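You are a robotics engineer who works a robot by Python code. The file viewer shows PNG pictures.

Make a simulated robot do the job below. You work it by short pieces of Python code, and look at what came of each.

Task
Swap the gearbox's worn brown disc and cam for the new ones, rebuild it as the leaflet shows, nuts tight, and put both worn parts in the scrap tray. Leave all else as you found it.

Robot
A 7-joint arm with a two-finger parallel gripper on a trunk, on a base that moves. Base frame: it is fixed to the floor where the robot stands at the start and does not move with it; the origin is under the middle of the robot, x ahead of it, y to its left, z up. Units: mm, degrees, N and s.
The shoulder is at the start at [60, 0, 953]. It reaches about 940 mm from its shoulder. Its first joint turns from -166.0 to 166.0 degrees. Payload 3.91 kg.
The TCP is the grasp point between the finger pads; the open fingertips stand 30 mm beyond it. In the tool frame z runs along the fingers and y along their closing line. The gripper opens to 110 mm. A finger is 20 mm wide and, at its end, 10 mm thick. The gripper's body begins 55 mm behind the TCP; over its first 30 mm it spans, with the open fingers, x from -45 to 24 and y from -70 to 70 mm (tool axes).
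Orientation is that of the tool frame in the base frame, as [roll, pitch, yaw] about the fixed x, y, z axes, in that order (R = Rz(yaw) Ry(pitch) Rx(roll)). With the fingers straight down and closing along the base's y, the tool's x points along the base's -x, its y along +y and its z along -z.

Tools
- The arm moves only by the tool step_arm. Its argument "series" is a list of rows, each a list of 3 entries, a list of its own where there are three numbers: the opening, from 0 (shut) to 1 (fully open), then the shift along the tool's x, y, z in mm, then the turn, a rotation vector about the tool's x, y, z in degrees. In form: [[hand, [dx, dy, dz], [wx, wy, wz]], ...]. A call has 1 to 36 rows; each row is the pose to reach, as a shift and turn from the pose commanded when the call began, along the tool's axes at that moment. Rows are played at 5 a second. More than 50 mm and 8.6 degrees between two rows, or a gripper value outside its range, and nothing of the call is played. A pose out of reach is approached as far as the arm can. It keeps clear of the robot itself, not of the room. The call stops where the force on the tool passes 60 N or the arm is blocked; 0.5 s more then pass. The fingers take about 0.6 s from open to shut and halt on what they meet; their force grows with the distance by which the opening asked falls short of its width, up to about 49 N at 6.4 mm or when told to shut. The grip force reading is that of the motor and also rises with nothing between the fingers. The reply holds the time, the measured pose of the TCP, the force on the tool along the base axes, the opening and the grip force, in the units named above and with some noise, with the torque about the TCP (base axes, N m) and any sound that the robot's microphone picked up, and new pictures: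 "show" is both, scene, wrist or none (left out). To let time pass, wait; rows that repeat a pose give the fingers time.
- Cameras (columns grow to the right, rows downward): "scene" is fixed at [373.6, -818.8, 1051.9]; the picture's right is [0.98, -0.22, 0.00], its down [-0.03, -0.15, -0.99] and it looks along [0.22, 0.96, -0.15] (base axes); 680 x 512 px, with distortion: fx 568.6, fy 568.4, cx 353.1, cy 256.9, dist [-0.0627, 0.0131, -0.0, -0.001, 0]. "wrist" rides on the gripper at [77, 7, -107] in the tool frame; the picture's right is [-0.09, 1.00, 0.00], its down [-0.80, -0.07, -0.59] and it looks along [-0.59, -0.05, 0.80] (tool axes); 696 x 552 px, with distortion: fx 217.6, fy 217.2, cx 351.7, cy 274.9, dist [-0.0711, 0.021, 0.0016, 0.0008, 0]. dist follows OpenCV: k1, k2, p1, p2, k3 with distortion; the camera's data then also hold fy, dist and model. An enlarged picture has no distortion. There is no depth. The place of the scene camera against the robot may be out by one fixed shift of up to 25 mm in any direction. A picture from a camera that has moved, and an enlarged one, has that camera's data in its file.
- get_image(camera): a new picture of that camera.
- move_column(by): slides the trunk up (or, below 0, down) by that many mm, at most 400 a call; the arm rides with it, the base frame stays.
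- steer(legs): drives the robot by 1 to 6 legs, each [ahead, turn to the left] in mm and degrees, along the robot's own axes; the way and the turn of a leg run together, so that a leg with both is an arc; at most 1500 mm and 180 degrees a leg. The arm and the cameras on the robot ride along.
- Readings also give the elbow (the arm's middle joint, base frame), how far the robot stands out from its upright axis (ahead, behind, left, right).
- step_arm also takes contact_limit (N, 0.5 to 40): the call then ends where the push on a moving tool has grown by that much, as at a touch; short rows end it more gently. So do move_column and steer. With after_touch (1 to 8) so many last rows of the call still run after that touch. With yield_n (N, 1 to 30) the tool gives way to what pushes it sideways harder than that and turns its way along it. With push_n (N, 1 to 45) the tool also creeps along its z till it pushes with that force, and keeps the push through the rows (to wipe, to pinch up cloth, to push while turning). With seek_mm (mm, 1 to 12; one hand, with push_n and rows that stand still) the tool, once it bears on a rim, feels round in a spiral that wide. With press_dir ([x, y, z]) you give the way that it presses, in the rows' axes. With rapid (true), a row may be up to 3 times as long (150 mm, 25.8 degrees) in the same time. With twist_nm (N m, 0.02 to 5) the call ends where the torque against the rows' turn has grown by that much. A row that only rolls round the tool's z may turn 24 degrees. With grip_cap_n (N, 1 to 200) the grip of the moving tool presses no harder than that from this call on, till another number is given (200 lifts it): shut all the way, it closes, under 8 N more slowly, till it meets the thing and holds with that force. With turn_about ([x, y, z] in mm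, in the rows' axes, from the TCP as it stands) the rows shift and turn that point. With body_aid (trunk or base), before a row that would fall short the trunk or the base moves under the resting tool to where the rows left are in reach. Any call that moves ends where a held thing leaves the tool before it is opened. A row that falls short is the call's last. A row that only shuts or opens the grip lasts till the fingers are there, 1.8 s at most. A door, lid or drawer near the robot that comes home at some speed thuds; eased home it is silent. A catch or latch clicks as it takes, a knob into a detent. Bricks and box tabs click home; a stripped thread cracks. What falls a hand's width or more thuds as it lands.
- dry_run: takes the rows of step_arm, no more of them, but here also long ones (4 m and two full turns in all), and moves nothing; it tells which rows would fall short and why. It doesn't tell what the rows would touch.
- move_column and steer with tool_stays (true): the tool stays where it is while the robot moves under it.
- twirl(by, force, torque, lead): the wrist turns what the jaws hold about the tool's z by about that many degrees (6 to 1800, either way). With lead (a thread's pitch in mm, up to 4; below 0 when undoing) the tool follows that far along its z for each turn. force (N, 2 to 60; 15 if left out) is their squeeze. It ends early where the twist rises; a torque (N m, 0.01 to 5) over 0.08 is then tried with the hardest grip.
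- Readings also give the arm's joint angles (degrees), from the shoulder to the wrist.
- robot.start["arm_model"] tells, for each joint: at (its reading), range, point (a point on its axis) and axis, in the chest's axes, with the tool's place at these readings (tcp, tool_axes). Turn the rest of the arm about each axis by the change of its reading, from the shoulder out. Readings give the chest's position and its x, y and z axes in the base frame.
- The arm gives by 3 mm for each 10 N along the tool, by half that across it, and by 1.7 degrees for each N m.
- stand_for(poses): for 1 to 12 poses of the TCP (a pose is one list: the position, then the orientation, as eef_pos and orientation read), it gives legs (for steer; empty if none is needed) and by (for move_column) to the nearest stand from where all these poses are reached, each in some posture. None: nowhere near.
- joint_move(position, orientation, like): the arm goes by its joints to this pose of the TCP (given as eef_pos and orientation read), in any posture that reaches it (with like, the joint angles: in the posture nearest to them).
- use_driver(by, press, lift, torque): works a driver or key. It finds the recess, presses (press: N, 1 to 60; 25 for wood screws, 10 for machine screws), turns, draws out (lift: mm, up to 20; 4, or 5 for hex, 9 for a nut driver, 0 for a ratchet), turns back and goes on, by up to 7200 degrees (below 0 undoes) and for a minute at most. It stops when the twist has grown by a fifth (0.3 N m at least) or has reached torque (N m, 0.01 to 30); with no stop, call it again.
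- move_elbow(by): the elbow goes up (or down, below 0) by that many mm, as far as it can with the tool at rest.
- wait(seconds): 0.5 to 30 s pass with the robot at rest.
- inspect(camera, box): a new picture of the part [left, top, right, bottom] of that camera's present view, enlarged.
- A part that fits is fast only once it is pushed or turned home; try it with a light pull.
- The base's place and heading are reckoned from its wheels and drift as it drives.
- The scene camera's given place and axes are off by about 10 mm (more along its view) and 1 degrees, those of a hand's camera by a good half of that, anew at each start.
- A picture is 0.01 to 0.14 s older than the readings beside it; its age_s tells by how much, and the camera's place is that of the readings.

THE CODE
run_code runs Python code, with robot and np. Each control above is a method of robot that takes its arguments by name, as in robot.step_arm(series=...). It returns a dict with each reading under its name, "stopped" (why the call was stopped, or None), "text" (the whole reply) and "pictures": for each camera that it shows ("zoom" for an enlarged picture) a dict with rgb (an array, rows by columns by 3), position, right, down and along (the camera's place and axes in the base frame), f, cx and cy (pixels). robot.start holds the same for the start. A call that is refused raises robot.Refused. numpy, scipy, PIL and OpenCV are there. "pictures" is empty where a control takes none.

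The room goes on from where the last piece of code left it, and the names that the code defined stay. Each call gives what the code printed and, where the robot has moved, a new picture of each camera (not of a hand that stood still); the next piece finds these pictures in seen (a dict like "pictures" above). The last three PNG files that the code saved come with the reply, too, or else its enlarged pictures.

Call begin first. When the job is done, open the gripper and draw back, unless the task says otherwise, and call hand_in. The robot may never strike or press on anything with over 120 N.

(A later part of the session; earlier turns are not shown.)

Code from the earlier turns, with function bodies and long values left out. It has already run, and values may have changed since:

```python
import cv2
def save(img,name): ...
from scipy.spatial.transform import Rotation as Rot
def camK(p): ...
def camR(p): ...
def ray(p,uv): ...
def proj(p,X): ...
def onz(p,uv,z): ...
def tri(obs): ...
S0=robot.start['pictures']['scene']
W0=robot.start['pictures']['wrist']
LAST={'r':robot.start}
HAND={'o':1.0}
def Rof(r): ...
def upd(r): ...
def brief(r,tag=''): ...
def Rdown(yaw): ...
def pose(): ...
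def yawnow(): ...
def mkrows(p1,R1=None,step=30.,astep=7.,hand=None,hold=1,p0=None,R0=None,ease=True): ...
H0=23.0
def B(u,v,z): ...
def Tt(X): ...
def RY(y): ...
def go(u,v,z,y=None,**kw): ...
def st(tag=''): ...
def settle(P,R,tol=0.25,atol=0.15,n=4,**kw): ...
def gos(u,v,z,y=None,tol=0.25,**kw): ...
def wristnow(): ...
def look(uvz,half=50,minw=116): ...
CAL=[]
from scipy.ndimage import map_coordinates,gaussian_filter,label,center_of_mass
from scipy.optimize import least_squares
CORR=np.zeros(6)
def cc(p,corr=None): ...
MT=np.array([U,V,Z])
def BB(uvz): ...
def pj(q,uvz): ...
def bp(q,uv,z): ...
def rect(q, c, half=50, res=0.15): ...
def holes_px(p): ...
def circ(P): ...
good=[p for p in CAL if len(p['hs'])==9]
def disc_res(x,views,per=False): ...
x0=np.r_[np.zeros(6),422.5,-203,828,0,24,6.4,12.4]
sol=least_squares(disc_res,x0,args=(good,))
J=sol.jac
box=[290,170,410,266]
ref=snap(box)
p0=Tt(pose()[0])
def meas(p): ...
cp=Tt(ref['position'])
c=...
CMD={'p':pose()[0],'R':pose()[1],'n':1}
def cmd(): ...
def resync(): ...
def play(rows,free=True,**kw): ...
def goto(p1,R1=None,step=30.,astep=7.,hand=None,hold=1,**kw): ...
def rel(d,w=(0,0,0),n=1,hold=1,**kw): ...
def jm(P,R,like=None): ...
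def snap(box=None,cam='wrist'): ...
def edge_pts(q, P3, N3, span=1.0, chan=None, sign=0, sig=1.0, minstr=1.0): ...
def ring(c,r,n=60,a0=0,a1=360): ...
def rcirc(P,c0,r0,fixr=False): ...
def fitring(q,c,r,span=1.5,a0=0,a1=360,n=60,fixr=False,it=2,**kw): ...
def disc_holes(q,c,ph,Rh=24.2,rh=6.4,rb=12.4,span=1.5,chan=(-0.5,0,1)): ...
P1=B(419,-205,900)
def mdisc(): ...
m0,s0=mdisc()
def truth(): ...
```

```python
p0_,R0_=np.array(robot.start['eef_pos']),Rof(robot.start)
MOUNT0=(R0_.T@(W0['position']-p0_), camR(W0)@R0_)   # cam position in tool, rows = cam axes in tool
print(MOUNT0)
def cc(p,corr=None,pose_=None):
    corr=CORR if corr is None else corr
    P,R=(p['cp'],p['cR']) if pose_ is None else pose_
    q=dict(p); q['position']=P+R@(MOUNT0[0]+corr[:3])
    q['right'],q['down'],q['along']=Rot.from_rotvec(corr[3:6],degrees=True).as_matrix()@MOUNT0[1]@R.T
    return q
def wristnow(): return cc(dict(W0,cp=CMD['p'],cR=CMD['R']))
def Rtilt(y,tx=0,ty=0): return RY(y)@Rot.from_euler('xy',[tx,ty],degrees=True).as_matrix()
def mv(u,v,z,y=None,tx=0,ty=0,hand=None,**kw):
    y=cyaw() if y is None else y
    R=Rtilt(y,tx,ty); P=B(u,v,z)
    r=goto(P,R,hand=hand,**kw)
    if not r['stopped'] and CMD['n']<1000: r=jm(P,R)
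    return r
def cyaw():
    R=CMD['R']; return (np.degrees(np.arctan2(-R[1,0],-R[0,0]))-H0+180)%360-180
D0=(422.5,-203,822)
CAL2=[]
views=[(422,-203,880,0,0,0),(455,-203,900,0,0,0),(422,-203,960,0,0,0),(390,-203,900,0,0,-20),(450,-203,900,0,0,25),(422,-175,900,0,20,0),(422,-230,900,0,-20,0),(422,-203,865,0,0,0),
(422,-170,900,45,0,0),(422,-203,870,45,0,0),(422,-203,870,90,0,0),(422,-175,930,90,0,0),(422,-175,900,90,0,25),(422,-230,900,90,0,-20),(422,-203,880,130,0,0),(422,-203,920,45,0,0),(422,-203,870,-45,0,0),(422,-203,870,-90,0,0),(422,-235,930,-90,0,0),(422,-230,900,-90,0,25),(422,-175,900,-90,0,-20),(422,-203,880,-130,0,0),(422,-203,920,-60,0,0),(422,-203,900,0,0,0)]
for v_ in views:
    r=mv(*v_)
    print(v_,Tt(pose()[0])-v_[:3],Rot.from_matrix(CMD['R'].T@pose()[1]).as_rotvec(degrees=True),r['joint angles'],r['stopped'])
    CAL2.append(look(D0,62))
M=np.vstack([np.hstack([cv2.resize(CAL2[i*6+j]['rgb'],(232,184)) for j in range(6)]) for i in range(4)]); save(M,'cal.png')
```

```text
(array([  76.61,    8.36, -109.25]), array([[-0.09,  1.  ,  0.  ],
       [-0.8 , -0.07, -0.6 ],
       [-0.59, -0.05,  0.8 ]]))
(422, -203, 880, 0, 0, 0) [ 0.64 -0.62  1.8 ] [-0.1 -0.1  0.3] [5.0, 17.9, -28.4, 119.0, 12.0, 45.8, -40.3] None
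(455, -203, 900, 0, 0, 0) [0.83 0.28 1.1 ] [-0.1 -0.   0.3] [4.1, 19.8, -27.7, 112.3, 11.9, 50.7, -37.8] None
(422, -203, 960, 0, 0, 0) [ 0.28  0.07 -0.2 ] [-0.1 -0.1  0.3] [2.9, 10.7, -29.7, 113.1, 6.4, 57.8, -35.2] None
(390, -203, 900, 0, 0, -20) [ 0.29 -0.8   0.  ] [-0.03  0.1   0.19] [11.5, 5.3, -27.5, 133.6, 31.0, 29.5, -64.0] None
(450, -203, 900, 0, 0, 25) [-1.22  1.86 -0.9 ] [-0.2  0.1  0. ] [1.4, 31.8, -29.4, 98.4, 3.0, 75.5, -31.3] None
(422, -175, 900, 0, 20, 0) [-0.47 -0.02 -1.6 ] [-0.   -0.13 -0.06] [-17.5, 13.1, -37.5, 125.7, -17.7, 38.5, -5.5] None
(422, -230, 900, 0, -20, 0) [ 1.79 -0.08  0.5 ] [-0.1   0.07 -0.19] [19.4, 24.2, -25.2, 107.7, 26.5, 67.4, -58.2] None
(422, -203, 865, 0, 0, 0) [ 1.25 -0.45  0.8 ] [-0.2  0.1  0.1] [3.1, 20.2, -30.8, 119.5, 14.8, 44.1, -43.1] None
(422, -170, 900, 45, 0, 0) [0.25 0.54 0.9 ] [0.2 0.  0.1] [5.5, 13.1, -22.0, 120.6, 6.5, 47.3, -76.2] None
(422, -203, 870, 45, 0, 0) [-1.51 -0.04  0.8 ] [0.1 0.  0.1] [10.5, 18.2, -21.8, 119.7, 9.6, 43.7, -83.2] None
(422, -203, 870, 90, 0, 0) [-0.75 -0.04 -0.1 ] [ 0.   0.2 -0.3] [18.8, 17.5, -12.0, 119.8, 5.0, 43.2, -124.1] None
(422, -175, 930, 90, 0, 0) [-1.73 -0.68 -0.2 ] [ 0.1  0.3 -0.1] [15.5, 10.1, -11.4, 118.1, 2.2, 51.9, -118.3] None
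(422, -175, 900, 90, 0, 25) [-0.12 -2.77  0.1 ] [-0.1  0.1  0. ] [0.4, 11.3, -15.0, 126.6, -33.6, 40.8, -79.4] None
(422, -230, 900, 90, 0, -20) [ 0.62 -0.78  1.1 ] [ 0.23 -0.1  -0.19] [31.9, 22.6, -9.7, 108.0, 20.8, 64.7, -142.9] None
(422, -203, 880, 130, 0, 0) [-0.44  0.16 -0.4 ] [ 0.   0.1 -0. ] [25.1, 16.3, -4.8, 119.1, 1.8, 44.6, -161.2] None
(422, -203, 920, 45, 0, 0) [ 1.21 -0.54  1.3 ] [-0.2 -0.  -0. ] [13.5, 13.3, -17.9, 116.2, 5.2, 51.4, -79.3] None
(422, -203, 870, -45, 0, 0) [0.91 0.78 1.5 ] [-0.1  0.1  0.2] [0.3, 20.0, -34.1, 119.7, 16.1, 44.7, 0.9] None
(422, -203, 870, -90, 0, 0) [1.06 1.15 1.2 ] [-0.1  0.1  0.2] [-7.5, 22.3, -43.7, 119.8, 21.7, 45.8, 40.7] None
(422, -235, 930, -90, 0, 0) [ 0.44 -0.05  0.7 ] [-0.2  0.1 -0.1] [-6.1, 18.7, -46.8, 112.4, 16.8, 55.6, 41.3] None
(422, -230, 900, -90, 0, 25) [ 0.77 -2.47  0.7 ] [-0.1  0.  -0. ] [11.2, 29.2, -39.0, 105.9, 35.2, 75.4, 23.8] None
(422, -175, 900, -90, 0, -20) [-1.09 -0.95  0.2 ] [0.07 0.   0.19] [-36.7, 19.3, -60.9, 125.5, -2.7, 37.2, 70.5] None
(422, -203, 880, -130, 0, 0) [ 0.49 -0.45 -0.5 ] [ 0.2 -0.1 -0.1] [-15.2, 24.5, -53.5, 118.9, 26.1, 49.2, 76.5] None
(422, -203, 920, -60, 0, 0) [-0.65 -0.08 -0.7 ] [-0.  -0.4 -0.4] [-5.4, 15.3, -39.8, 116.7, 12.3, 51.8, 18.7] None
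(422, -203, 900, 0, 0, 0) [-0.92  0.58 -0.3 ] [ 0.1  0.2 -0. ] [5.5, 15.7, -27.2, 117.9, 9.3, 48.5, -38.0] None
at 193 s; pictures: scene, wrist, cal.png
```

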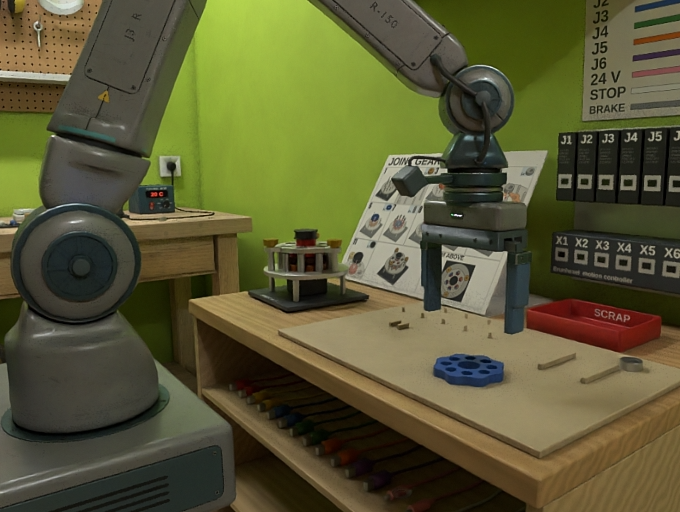

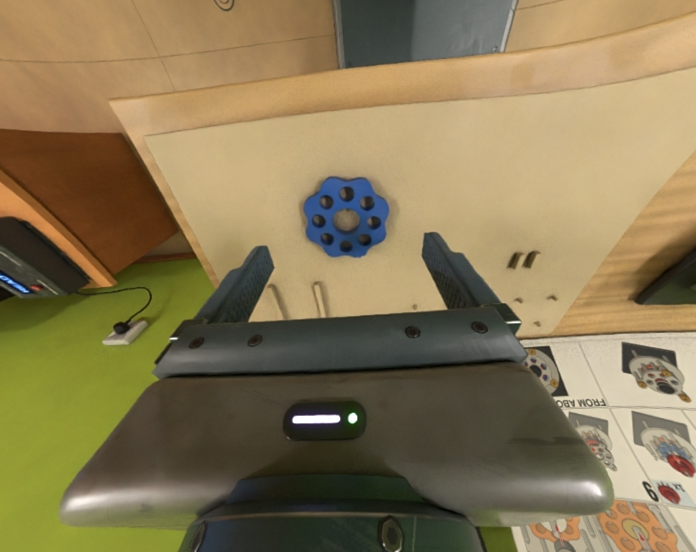

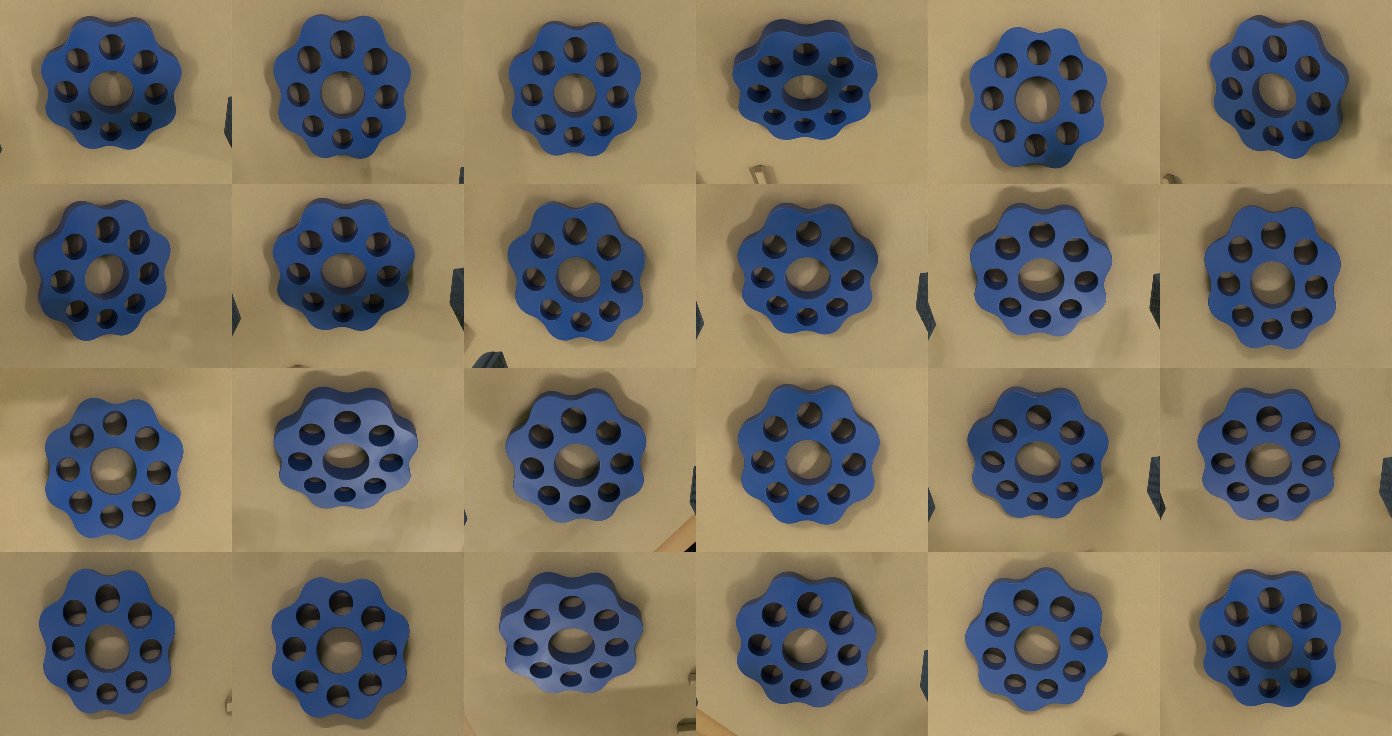

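```python
def robust_disc(p,z=828):
    q=cc(p,np.zeros(6))
    hs=holes_px(p); cs_=[circ(bp(q,h_,z)) for h_ in hs]
    sm=[c for c in cs_ if c[2]<0.3 and 5<c[1]<7.5]
    c,Rh,_=circ(np.array([c[0] for c in sm]))
    ph=np.degrees(np.angle(np.sum([np.exp(8j*np.arctan2(*(s[0]-c)[::-1])) for s in sm])))/8
    s=Rh/24.2
    o=disc_holes(q,np.r_[c,z],ph,Rh,6.4*s,12.4*s,span=1.0)
    return o,ph
for p in CAL2:
    o,ph=robust_disc(p); p['hs']=[x[3] for x in o]
    print('%.2f'%ph,o[0][0],np.array([x[2] for x in o]).max().round(3),end=' | ')
def bundle(views,x0,src='cmd'):
    n=len(views)
    def f(x,per=False):
        corr=x[:6]; cu,cv_,cz,ph,Rh,rh,rb,tu,tv=x[6:15]
        C=np.array([[cu,cv_]]+[[cu+Rh*np.cos(np.radians(ph+45*k)),cv_+Rh*np.sin(np.radians(ph+45*k))] for k in range(8)])
        out=[]
        for i,p in enumerate(views):
            e=x[15+6*i:21+6*i]
            P,R=(p['cp'],p['cR']) if src=='cmd' else (p['tcp'],p['Rt'])
            q=cc(p,corr,(P+MT.T@e[:3],Rot.from_rotvec(MT.T@e[3:],degrees=True).as_matrix()@R))
            for k,h_ in enumerate(p['hs']):
                c,r,_=circ(bp(q,h_,cz)); out.append(np.r_[c-C[k],r-(rb if k==0 else rh)]/0.04)
            out.append(np.r_[e[:3]/0.4,e[3:]/0.12])
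        out.append([tu,tv])
        return np.concatenate(out)
    from scipy.sparse import lil_matrix
    Sp=lil_matrix((33*n+2,15+6*n)); Sp[:,:15]=1
    for i in range(n): Sp[33*i:33*i+33,15+6*i:21+6*i]=1
    from scipy.optimize._numdiff import approx_derivative
    x=np.r_[x0,0,0,np.zeros(6*n)]
    for it in range(6):
        J=approx_derivative(f,x,sparsity=Sp.tocsr(),abs_step=1e-3).toarray(); r_=f(x); x=x-np.linalg.lstsq(J,r_,rcond=None)[0]
    return x,np.sqrt(np.diag(np.linalg.inv(J.T@J))),f(x)
x,sd,res=bundle(CAL2,np.r_[np.zeros(6),422.5,-203,822,-7.5,24.2,6.4,12.4])
print(); print(x[:15]);print(sd[:15]);print(res.std()); print(x[15:].reshape(-1,6))
```

```text
-6.29 [ 419.18 -205.29  828.  ] 0.039 | -6.39 [ 421.2  -206.14  828.  ] 0.036 | -6.36 [ 420.99 -206.54  828.  ] 0.034 | -6.44 [ 416.44 -206.24  828.  ] 0.038 | -6.56 [ 425.45 -206.63  828.  ] 0.03 | -6.78 [ 421.32 -202.07  828.  ] 0.035 | -6.90 [ 418.94 -210.03  828.  ] 0.038 | -6.44 [ 417.79 -204.78  828.  ] 0.038 | -6.39 [ 422.55 -204.76  828.  ] 0.039 | -6.57 [ 422.31 -206.15  828.  ] 0.038 | -6.90 [ 424.15 -204.66  828.  ] 0.037 | -6.81 [ 424.89 -201.18  828.  ] 0.037 | -6.62 [ 424.48 -198.32  828.  ] 0.039 | -6.95 [ 423.37 -207.88  828.  ] 0.04 | -6.78 [ 424.34 -202.1   828.  ] 0.037 | -6.64 [ 422.89 -205.66  828.  ] 0.038 | -6.43 [ 418.4  -203.62  828.  ] 0.034 | -6.51 [ 418.67 -201.46  828.  ] 0.038 | -6.67 [ 417.76 -202.7   828.  ] 0.034 | -6.57 [ 417.53 -205.09  828.  ] 0.036 | -6.73 [ 418.07 -197.33  828.  ] 0.045 | -6.60 [ 419.65 -199.9   828.  ] 0.037 | -6.95 [ 418.64 -203.87  828.  ] 0.035 | -6.75 [ 420.79 -206.19  828.  ] 0.036 | 
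[   1.77    2.5     2.59   -0.25   -0.29   -0.16  421.22 -202.66  816.62   -6.65   25.45    6.64   13.01    0.     -0.  ]
[0.29 0.29 0.72 0.04 0.11 0.13 0.1  0.1  0.4  0.16 0.08 0.02 0.04 1.   1.  ]
0.6004736800411044
[[-0.13 -0.37  1.33  0.04 -0.08 -0.26]
 [ 0.26  0.13  0.55  0.06 -0.08 -0.25]
 [ 0.09  0.05 -0.02  0.07 -0.09 -0.25]
 [-0.    0.47 -1.01  0.01  0.03 -0.18]
 [-0.58  0.61 -0.91  0.09  0.04 -0.03]
 [-0.52 -0.45 -0.88  0.05 -0.02  0.13]
 [ 0.48 -0.02  0.55 -0.02 -0.07  0.24]
 [ 0.93 -0.74  1.34  0.05  0.   -0.02]
 [ 0.09  0.56  0.45  0.01 -0.08 -0.23]
 [-0.47  0.14  0.41 -0.08 -0.04 -0.05]
 [-0.06  0.47 -0.27 -0.12 -0.08  0.25]
 [-0.3  -0.62 -0.11 -0.14  0.    0.13]
 [-0.01 -0.73 -0.7  -0.05  0.    0.06]
 [ 0.73 -0.06 -0.31  0.02 -0.29  0.17]
 [ 0.12  0.38 -0.3  -0.05 -0.01  0.14]
 [ 0.4   0.23 -0.6   0.05 -0.05  0.01]
 [-0.53  0.11  0.1   0.12 -0.02 -0.14]
 [-0.41  0.35 -0.35  0.08 -0.06 -0.11]
 [ 0.09 -0.46  1.24 -0.03 -0.03 -0.02]
 [ 0.48 -1.01  0.19 -0.11 -0.06  0.02]
 [-0.09  0.06 -0.12  0.01 -0.1  -0.06]
 [ 0.32  0.25 -0.12  0.04  0.07 -0.  ]
 [-0.59  0.25 -0.04 -0.11  0.01  0.29]
 [-0.3   0.4  -0.43 -0.04  0.08  0.04]]
at 193 s; pictures: none, as the robot has not moved
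```

```python
CORR=x[:6].copy(); DISC=dict(c=x[6:9].copy(),ph=x[9],Rh=x[10],rh=x[11],rb=x[12])
r=mv(440,-100,1030,0); r=mv(490,235,1010,0); st()
G1=look((490,235,900),90)
```

```text
t 197.8 uvz [ 489.57  237.38 1012.5 ] yaw -0.2 tilt [-0.2 -0.3] F [0.22 0.78 0.  ] T [0.01, -0.02, 0.03] w 110.0 g 0.1 J [-33.5, 17.6, -5.9, 93.1, 1.8, 69.6, 27.4] stop: None
   !! joints allow a turn about the tool's z of: [190.0, -210.0]
at 198 s; pictures: scene, wrist, 310_zoom.png
```

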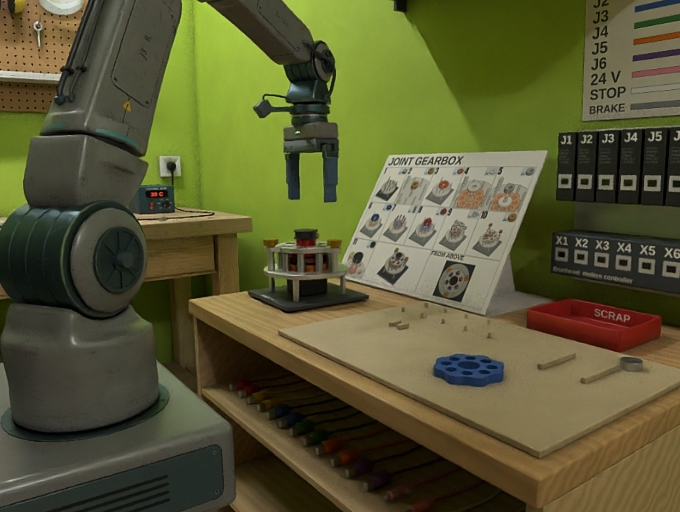

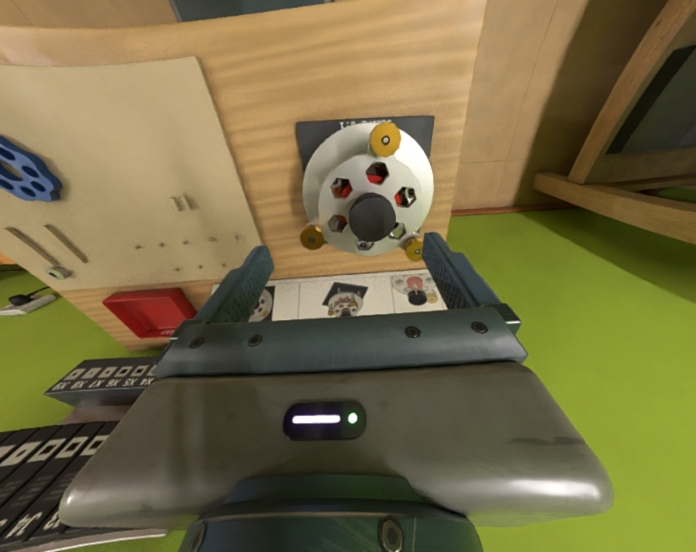

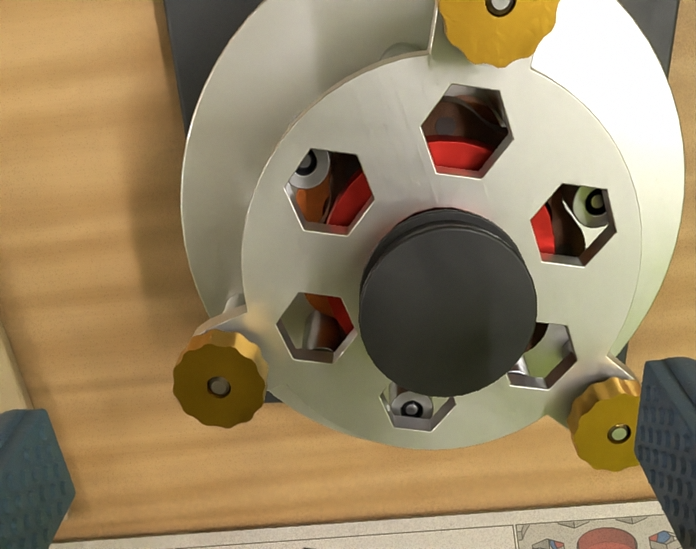

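```python
def lookb(box): return snap(box)
GV=[]
for v_ in [(490,250,1000,0),(460,270,1000,80),(460,230,1000,-80)]:
    r=mv(*v_); GV.append(look((465,250,900),105))
for i,p in enumerate(GV): save(p['rgb'],f'g{i}.png')
```

```text
at 206 s; pictures: scene, wrist, g0.png, g1.png, g2.png
```

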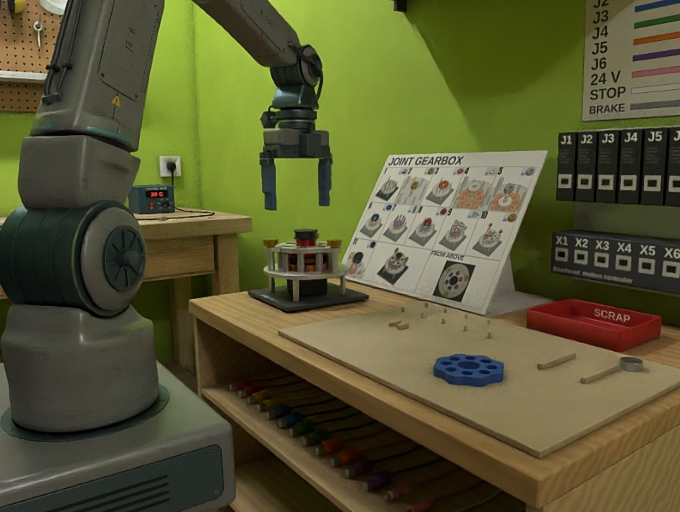

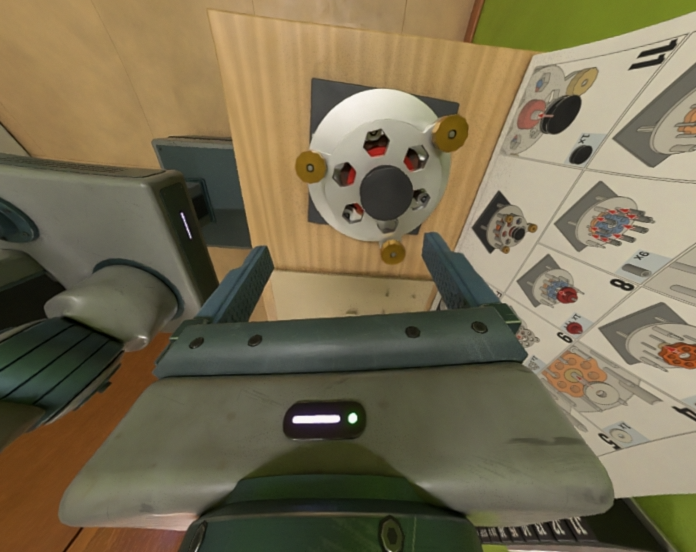

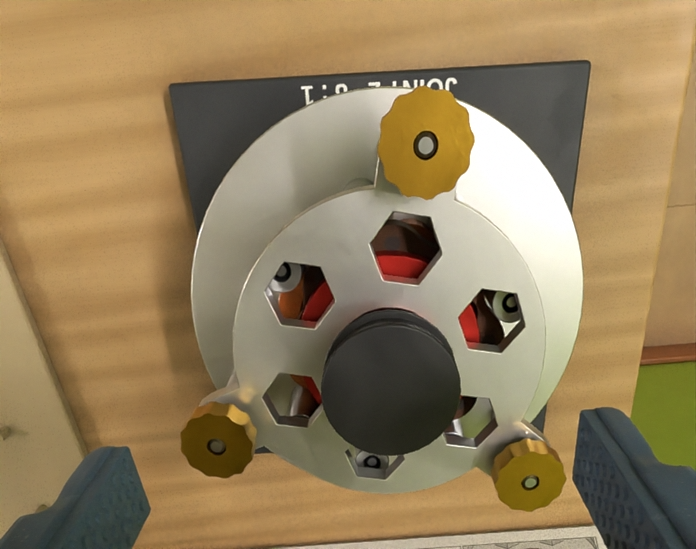

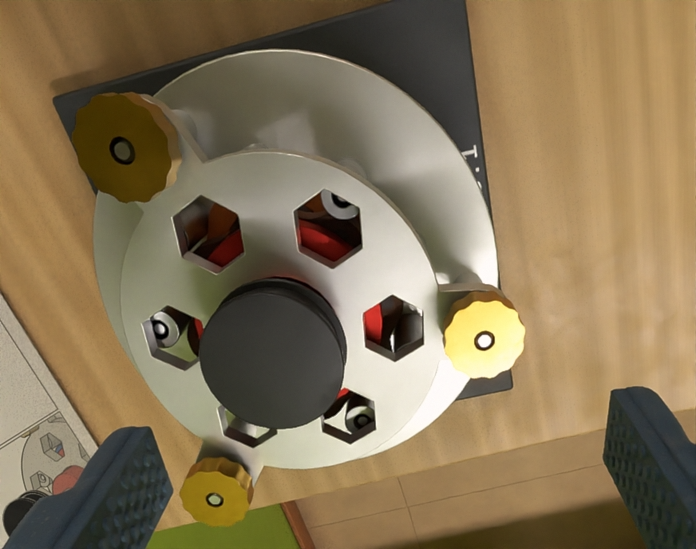

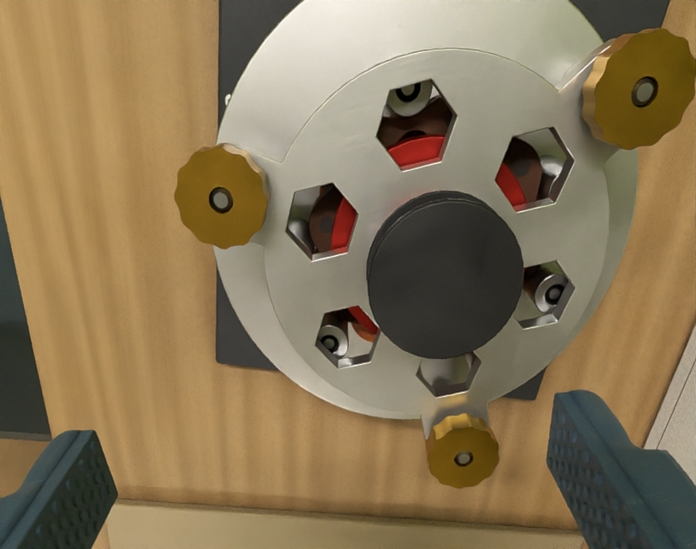

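```python
Q=[cc(p) for p in GV]
def trit(obs):
    X,res=tri(obs); return Tt(X),res
NUT={}
for n,uvs in dict(A=[(426,145),(484,340),(220,200)],B=[(216,446),(121,150),(463,458)],C=[(530,482),(213,499),(645,91)]).items():
    NUT[n],res=trit(list(zip(Q,uvs))); print(n,NUT[n],res)
C0=np.mean(list(NUT.values()),0); print(C0,[ (np.linalg.norm(v-C0).round(2),np.degrees(np.arctan2(*(v-C0)[1::-1])).round(2)) for v in NUT.values()])
print('knob',trit(list(zip(Q,[(391,388),(272,360),(446,281)]))))
print('hex corner',trit(list(zip(Q,[(397,211),(421,310),(288,230)]))))
print('base corner',trit([(Q[0],(589,61)),(Q[1],(511,387))]),trit([(Q[0],(170,84)),(Q[2],(217,361))]))
def mring(Qs,c,r,span=1.5,a0=0,a1=360,**kw):
    c=np.array(c,float); E=[]
    for q in Qs:
        c_,r_,m,e=fitring(q,c,r,span,a0,a1,**kw); E.append(e); print('   ',c_,'%.2f %.2f'%(r_,m),len(e))
    def f(x): return np.concatenate([np.linalg.norm(bp(q,e,x[2])[:,:2]-x[:2],axis=1)-x[3] for q,e in zip(Qs,E)])
    s=least_squares(f,np.r_[c,r],loss='cauchy',f_scale=0.3); return s.x
def overlay(q,rings=(),pts=(),lines=(),scale=1):
    im=cv2.resize(q['rgb'],None,fx=scale,fy=scale,interpolation=cv2.INTER_CUBIC).copy()
    S=lambda uv: np.round(((uv+0.5)*scale-0.5)*16).astype(np.int32)
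    for c,r in rings:
        for x_ in S(pj(q,ring(c,r,int(max(24,min(120,r*5))))[0])): cv2.circle(im,tuple(int(a) for a in x_),12,(0,255,0),-1,cv2.LINE_AA,4)
    for L in lines: cv2.polylines(im,[S(pj(q,np.array(L)))],False,(0,255,255),1,cv2.LINE_AA,4)
    for x_ in pts:
        cv2.circle(im,tuple(int(a) for a in S(pj(q,x_)[0])),32,(255,0,255),-1,cv2.LINE_AA,4)
    return im
```

```text
A [427.23 273.99 912.66] [0.79 0.77 0.72]
B [511.96 196.83 911.85] [0.75 0.79 0.64]
C [537.02 309.01 911.26] [0.68 0.88 0.78]
[492.07 259.94 911.92] [(np.float64(66.35), np.float64(167.78)), (np.float64(66.18), np.float64(-72.51)), (np.float64(66.55), np.float64(47.51))]
knob (array([492.42, 259.99, 920.03]), array([0.98, 0.73, 0.58]))
hex corner (array([445.17, 265.  , 896.7 ]), array([1.54, 0.88, 0.91]))
base corner (array([413.84, 348.28, 799.35]), array([0.19, 0.19])) (array([407.47, 184.64, 814.9 ]), array([0.58, 0.58]))
at 206 s; pictures: none, as the robot has not moved
```

```python
r=mv(440,100,1010,0); r=mv(400,-60,900,0,hand=30/110); st()
F1=snap([285,200,410,300])
def toolpts(P): 
    p,R=cmd(); return Tt(p+np.array(P,float)@R.T)
w=LAST['r']['width']
L=[toolpts([[10,s*w/2,30],[-10,s*w/2,30],[-10,s*(w/2+10),30],[10,s*(w/2+10),30],[10,s*w/2,30],[10,s*w/2,-10],[-10,s*w/2,-10],[-10,s*w/2,30]]) for s in(1,-1)]
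save(overlay(cc(F1),lines=L,pts=toolpts([[0,0,0]]),scale=1.5),'f1.png')
uv=proj(S0,B(400,-60,900))[0]; print(uv)
F2=snap([int(uv[0]-57),int(uv[1]-45),int(uv[0]+57),int(uv[1]+41)],'scene'); save(overlay(F2,lines=L),'f2.png')
```

```text
t 211.1 uvz [399.74 -59.74 900.2 ] yaw 0.0 tilt [ 0.4 -0.1] F [ 0.29 -0.34 -0.4 ] T [0.03, 0.04, -0.02] w 29.9 g 0.0 J [-10.8, 5.4, -21.8, 130.5, 3.0, 44.3, -13.0] stop: None
   !! joints allow a turn about the tool's z of: [190.0, -160.0]
[372.07 290.31]
at 211 s; pictures: scene, wrist, f1.png, f2.png
```

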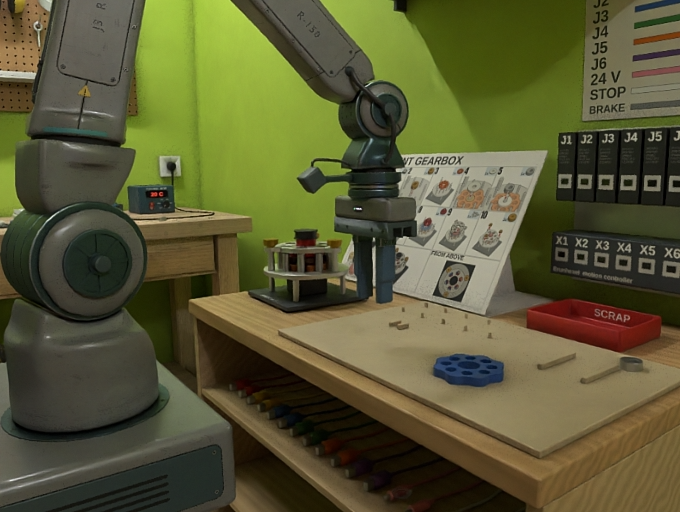

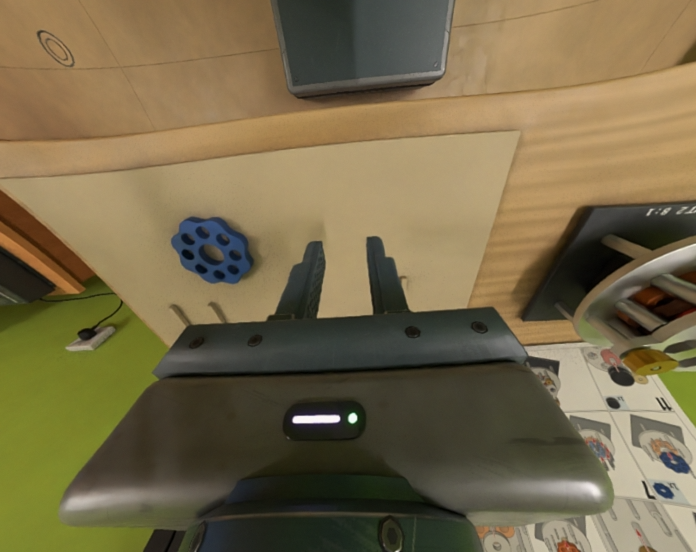

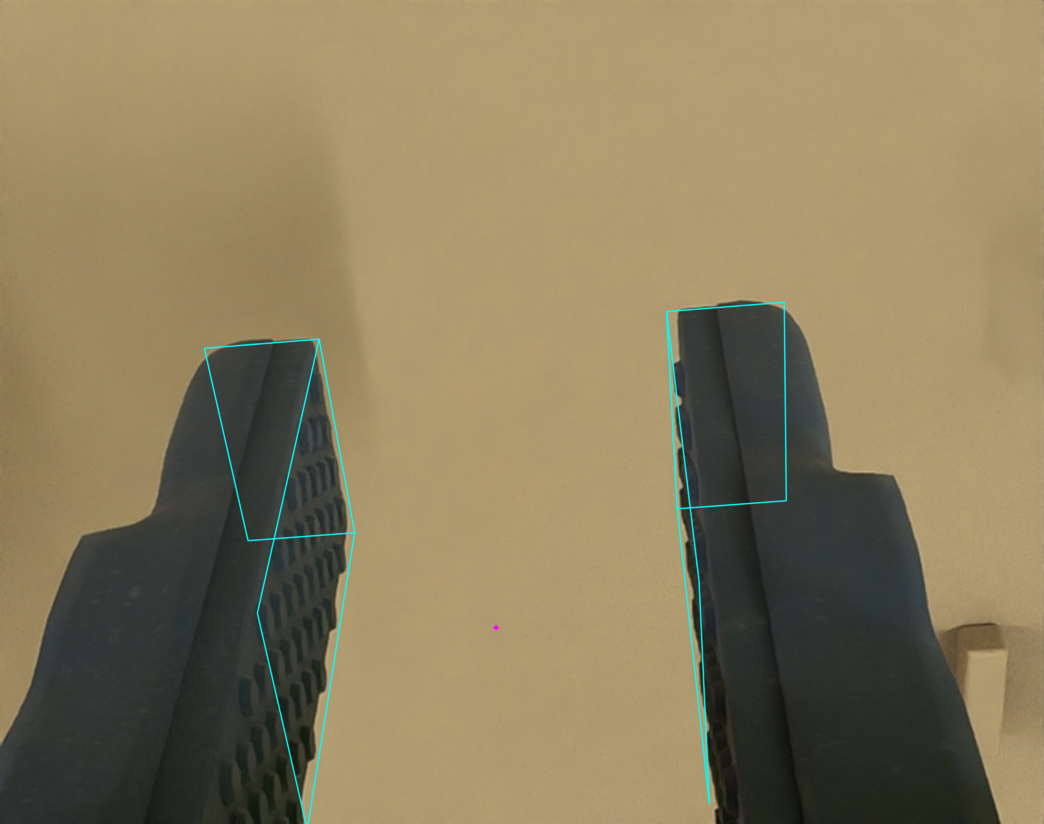

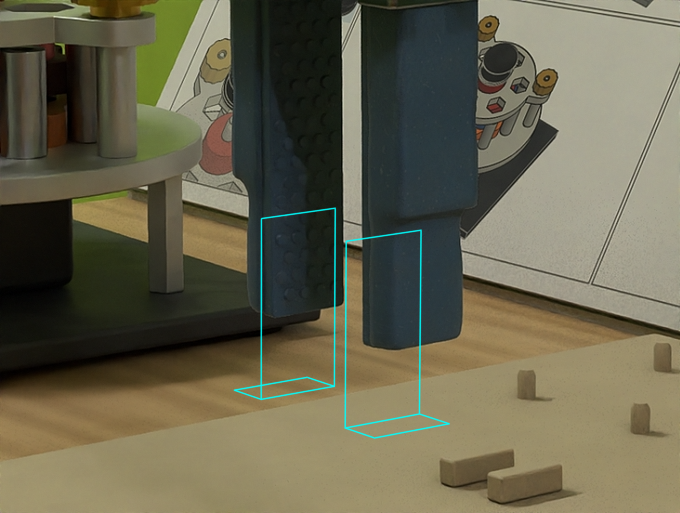

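```python
r=mv(400,-80,850,0,hand=0.0)
r=goto(B(400,-80,828),step=1.0,contact_limit=3); st('touch')
r=upd(robot.wait(seconds=0.5)); st()
r=mv(400,-80,870,0); 
PV=[]
for v_ in [(560,-50,900,0),(530,-50,900,70),(530,-50,900,-70)]:
    r=mv(*v_,hand=1.0); PV.append(look((545,-50,812),135))
for i,p in enumerate(PV): save(p['rgb'],f'g{i}.png')
```

```text
STOP stopped in row 16: the force on the tool changed by as much as was asked; the commanded pose now lies on the row's line, as far along as the tool got
touch t 215.6 uvz [399.57 -80.85 837.7 ] yaw 0.0 tilt [ 0.3 -0.1] F [0.42 0.47 0.7 ] T [-0.02, 0.02, 0.0] w 0.0 g 37.4 J [-9.8, 14.6, -25.5, 133.3, 11.4, 33.8, -24.4] stop: stopped in row 16: the force on the tool changed by as much as was asked; the commanded pose now lies on the row's line, as far along as the tool got
   !! joints allow a turn about the tool's z of: [250.0, -220.0]
   !! stopped in row 16: the force on the tool changed by as much as was asked; the commanded pose now lies on the row's line, as far along as the tool got
 t 216.1 uvz [399.57 -80.85 837.7 ] yaw 0.0 tilt [ 0.4 -0.1] F [-0.06  0.11  0.59] T [0.01, -0.04, -0.03] w 0.0 g 38.1 J [-9.8, 14.6, -25.5, 133.3, 11.4, 33.7, -24.5] stop: None
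at 226 s; pictures: scene, wrist, g0.png, g1.png, g2.png
```

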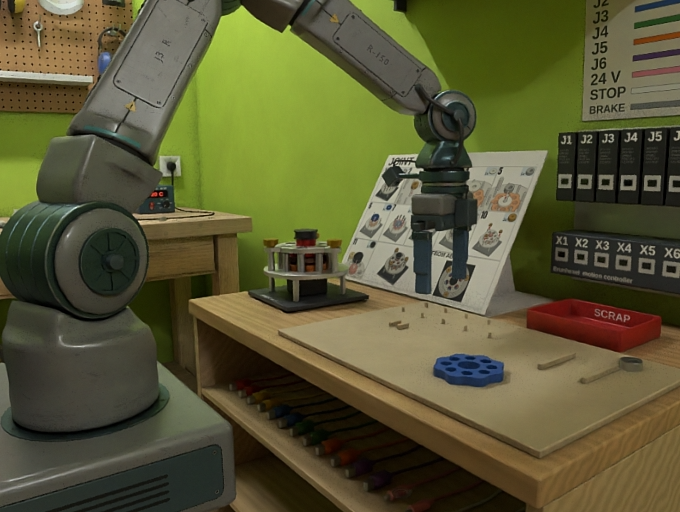

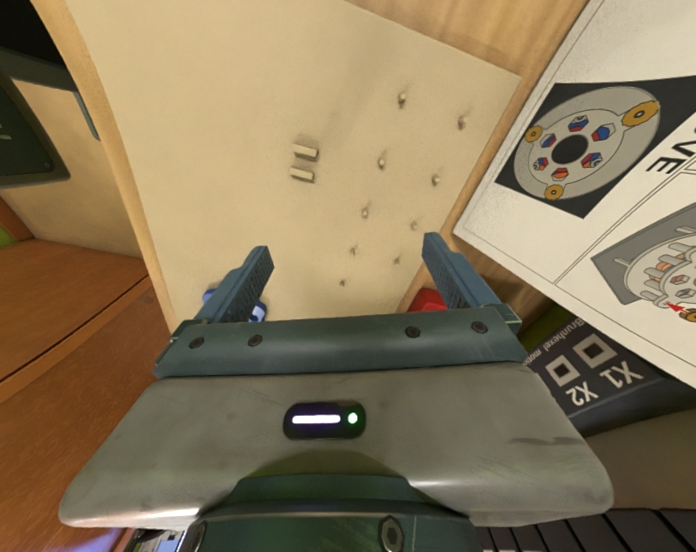

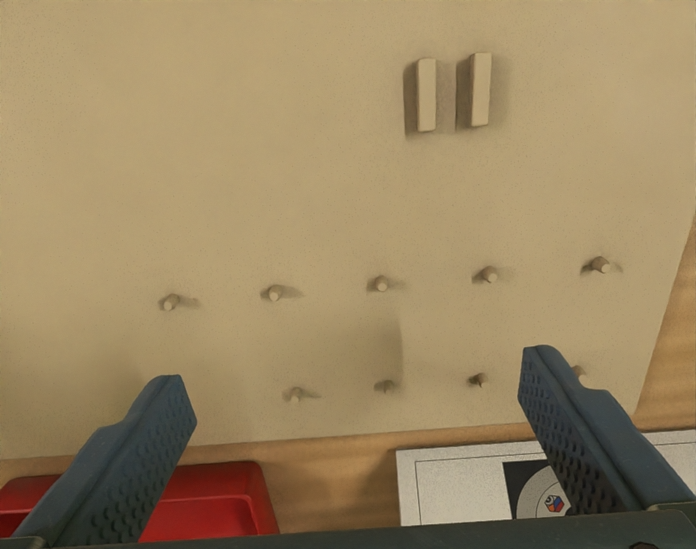

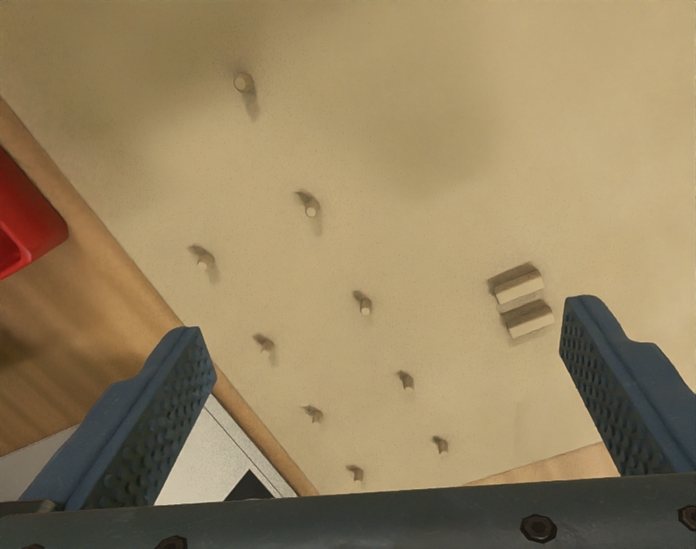

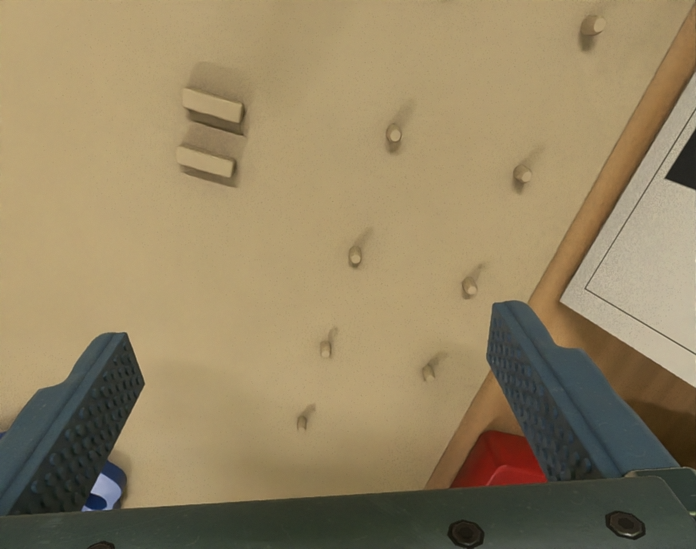

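```python
ZM=808.0
Q=[cc(p) for p in PV]
obs={1:[(170,301),(241,82),(302,425)],2:[(275,293),(311,211),(326,351)],3:[(382,285),(366,309),(355,258)],4:[(490,275),(408,386),(395,134)],5:[(601,265),(443,449),None],6:[(294,396),(202,265),(428,375)],7:[(386,388),(264,348),(471,289)],8:[(481,381),(316,418),(524,174)],9:[None,(357,478),(596,24)]}
PEG={}
for k,uvs in obs.items():
    PEG[k],res=trit([(q,uv) for q,uv in zip(Q,uvs) if uv]); print(k,PEG[k],res)
print(trit([(Q[0],(427,95)),(Q[1],(520,291)),(Q[2],(206,162))]),trit([(Q[0],(481,90)),(Q[1],(531,325)),(Q[2],(213,106))]))
CV=[]
for v_ in [(590,-280,900,0),(570,-280,900,70),(570,-280,900,-70)]:
    r=mv(*v_); st(); CV.append(look((560,-280,812),90))
for i,p in enumerate(CV): save(p['rgb'],f'g{i}.png')
```

```text
1 [ 544.99 -127.83  810.72] [0.72 0.41 0.46]
2 [544.93 -82.27 812.55] [0.68 0.36 0.4 ]
3 [544.58 -37.65 814.06] [0.77 0.45 0.38]
4 [545.13   7.13 812.27] [0.24 0.16 0.12]
5 [545.23  52.2  811.47] [0.1 0.1]
6 [594.5  -82.64 813.15] [0.35 0.86 0.83]
7 [595.48 -38.77 811.11] [0.66 0.33 0.37]
8 [595.6    6.87 810.21] [0.3  0.18 0.14]
9 [595.7   52.11 811.33] [0.22 0.22]
(array([483.27, -18.32, 814.05]), array([0.35, 0.4 , 0.23])) (array([483.41,  -0.61, 813.62]), array([0.46, 0.37, 0.2 ]))
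 t 229.2 uvz [ 590.59 -280.13  900.6 ] yaw 0.2 tilt [0.1 0. ] F [ 0.72 -0.09  0.1 ] T [0.0, 0.0, 0.01] w 109.8 g 0.0 J [15.9, 40.3, -19.5, 77.0, 13.7, 64.9, -37.1] stop: None
   !! joints allow a turn about the tool's z of: [230.0, -170.0]
 t 232.1 uvz [ 569.49 -279.43  899.9 ] yaw 70.1 tilt [-0.03 -0.09] F [-0.05 -0.63 -0.4 ] T [-0.01, -0.01, 0.0] w 109.8 g 0.0 J [25.7, 36.4, -4.7, 81.9, 3.2, 61.7, -101.1] stop: None
   !! joints allow a turn about the tool's z of: [310.0, -110.0]
 t 236.9 uvz [ 572.08 -280.75  900.2 ] yaw -69.9 tilt [-0.06 -0.13] F [-0.13  0.71 -0.7 ] T [0.0, -0.01, 0.02] w 109.8 g 0.0 J [6.5, 41.0, -35.6, 81.6, 24.7, 65.3, 24.1] stop: None
   !! joints allow a turn about the tool's z of: [170.0, -250.0]
at 237 s; pictures: scene, wrist, g0.png, g1.png, g2.png
```

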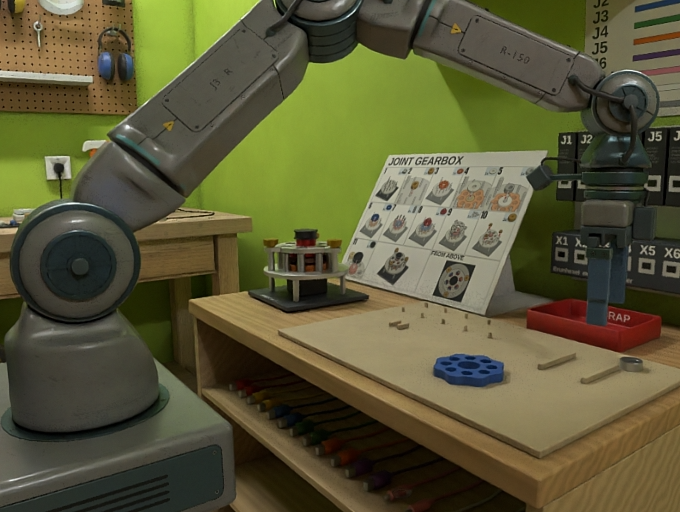

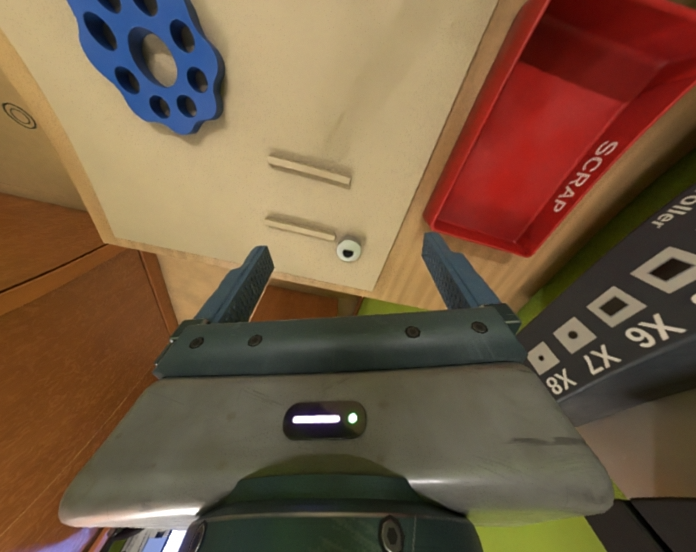

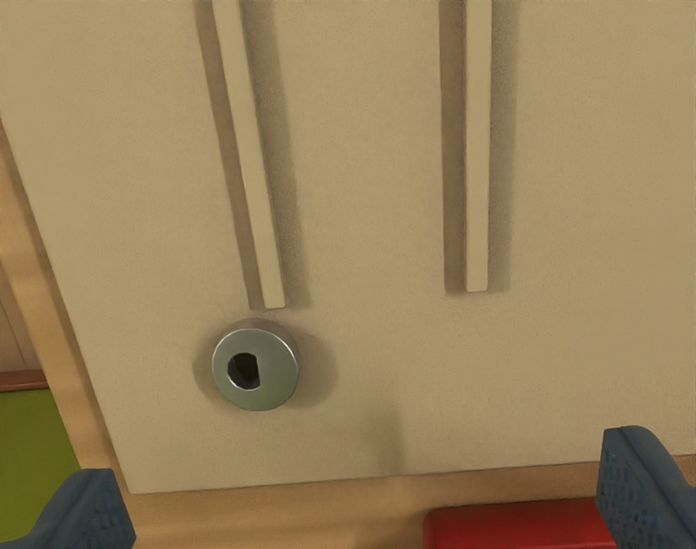

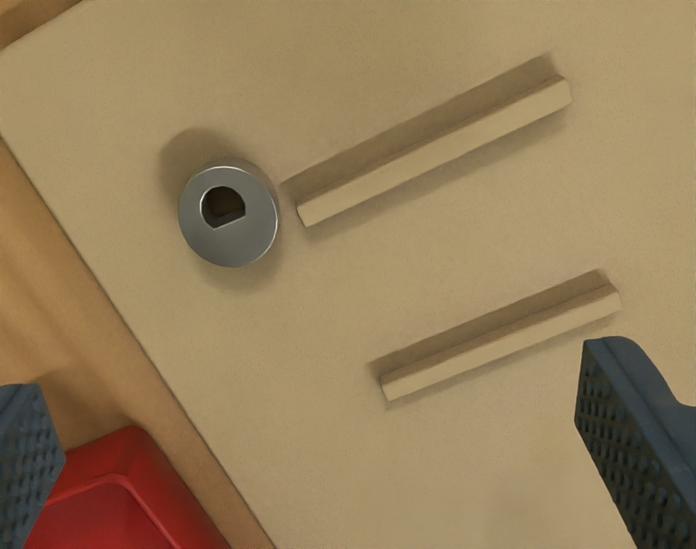

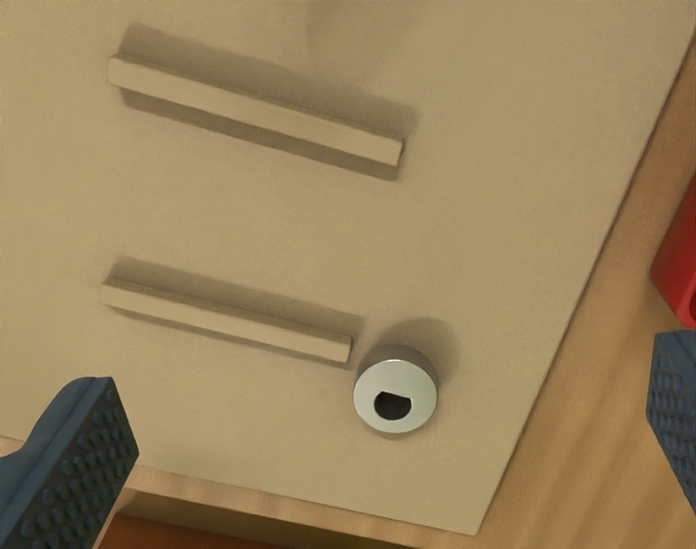

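```python
Q=[cc(p) for p in CV]
print('cam',trit(list(zip(Q,[(255,369),(227,216),(395,396)]))))
print('railA end',trit(list(zip(Q,[(275,307),(302,217),(348,353)]))),'railB end',trit(list(zip(Q,[(477,291),(385,392),(401,153)]))))
print('railA st',trit(list(zip(Q[1:],[(570,92),(101,294)]))),'railB st',trit(list(zip(Q[1:],[(620,300),(109,70)]))))
c0=trit(list(zip(Q,[(255,369),(227,216),(395,396)])))[0]
cm=mring(Q,c0,12.5,1.0); print(cm)
Wq=cc(dict(seen['wrist'],cp=CMD['p'],cR=CMD['R']))
print([bp(Wq,uv,830)[0] for uv in[(425,217),(528,257)]])
q0=cc(dict(W0)) if False else None
save(np.hstack([rect(q,cm[:3],18,0.08) for q in Q]),'g0.png')
r=mv(600,-200,930,0); T1=snap(); Wq=cc(T1)
save(rect(Wq,(640,-190,832),150,0.4),'g1.png')
```

```text
cam (array([ 579.95, -309.86,  814.48]), array([0.38, 0.26, 0.13]))
railA end (array([ 563.51, -301.13,  812.04]), array([0.45, 0.24, 0.27])) railB end (array([ 564.17, -244.77,  811.4 ]), array([0.24, 0.37, 0.4 ]))
railA st (array([ 494.54, -300.46,  813.08]), array([0.21, 0.21])) railB st (array([ 494.75, -244.56,  812.71]), array([0.19, 0.19]))
    [ 580.12 -310.22  814.48] 12.66 0.06 57
    [ 580.33 -309.19  814.48] 12.59 0.04 59
    [ 580.06 -310.28  814.48] 12.35 0.04 60
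[ 579.9  -309.62  815.7    12.37]
[array([ 632.36, -252.17,  830.  ]), array([ 750.66, -261.1 ,  830.  ])]
at 239 s; pictures: scene, wrist, g0.png, g1.png
```

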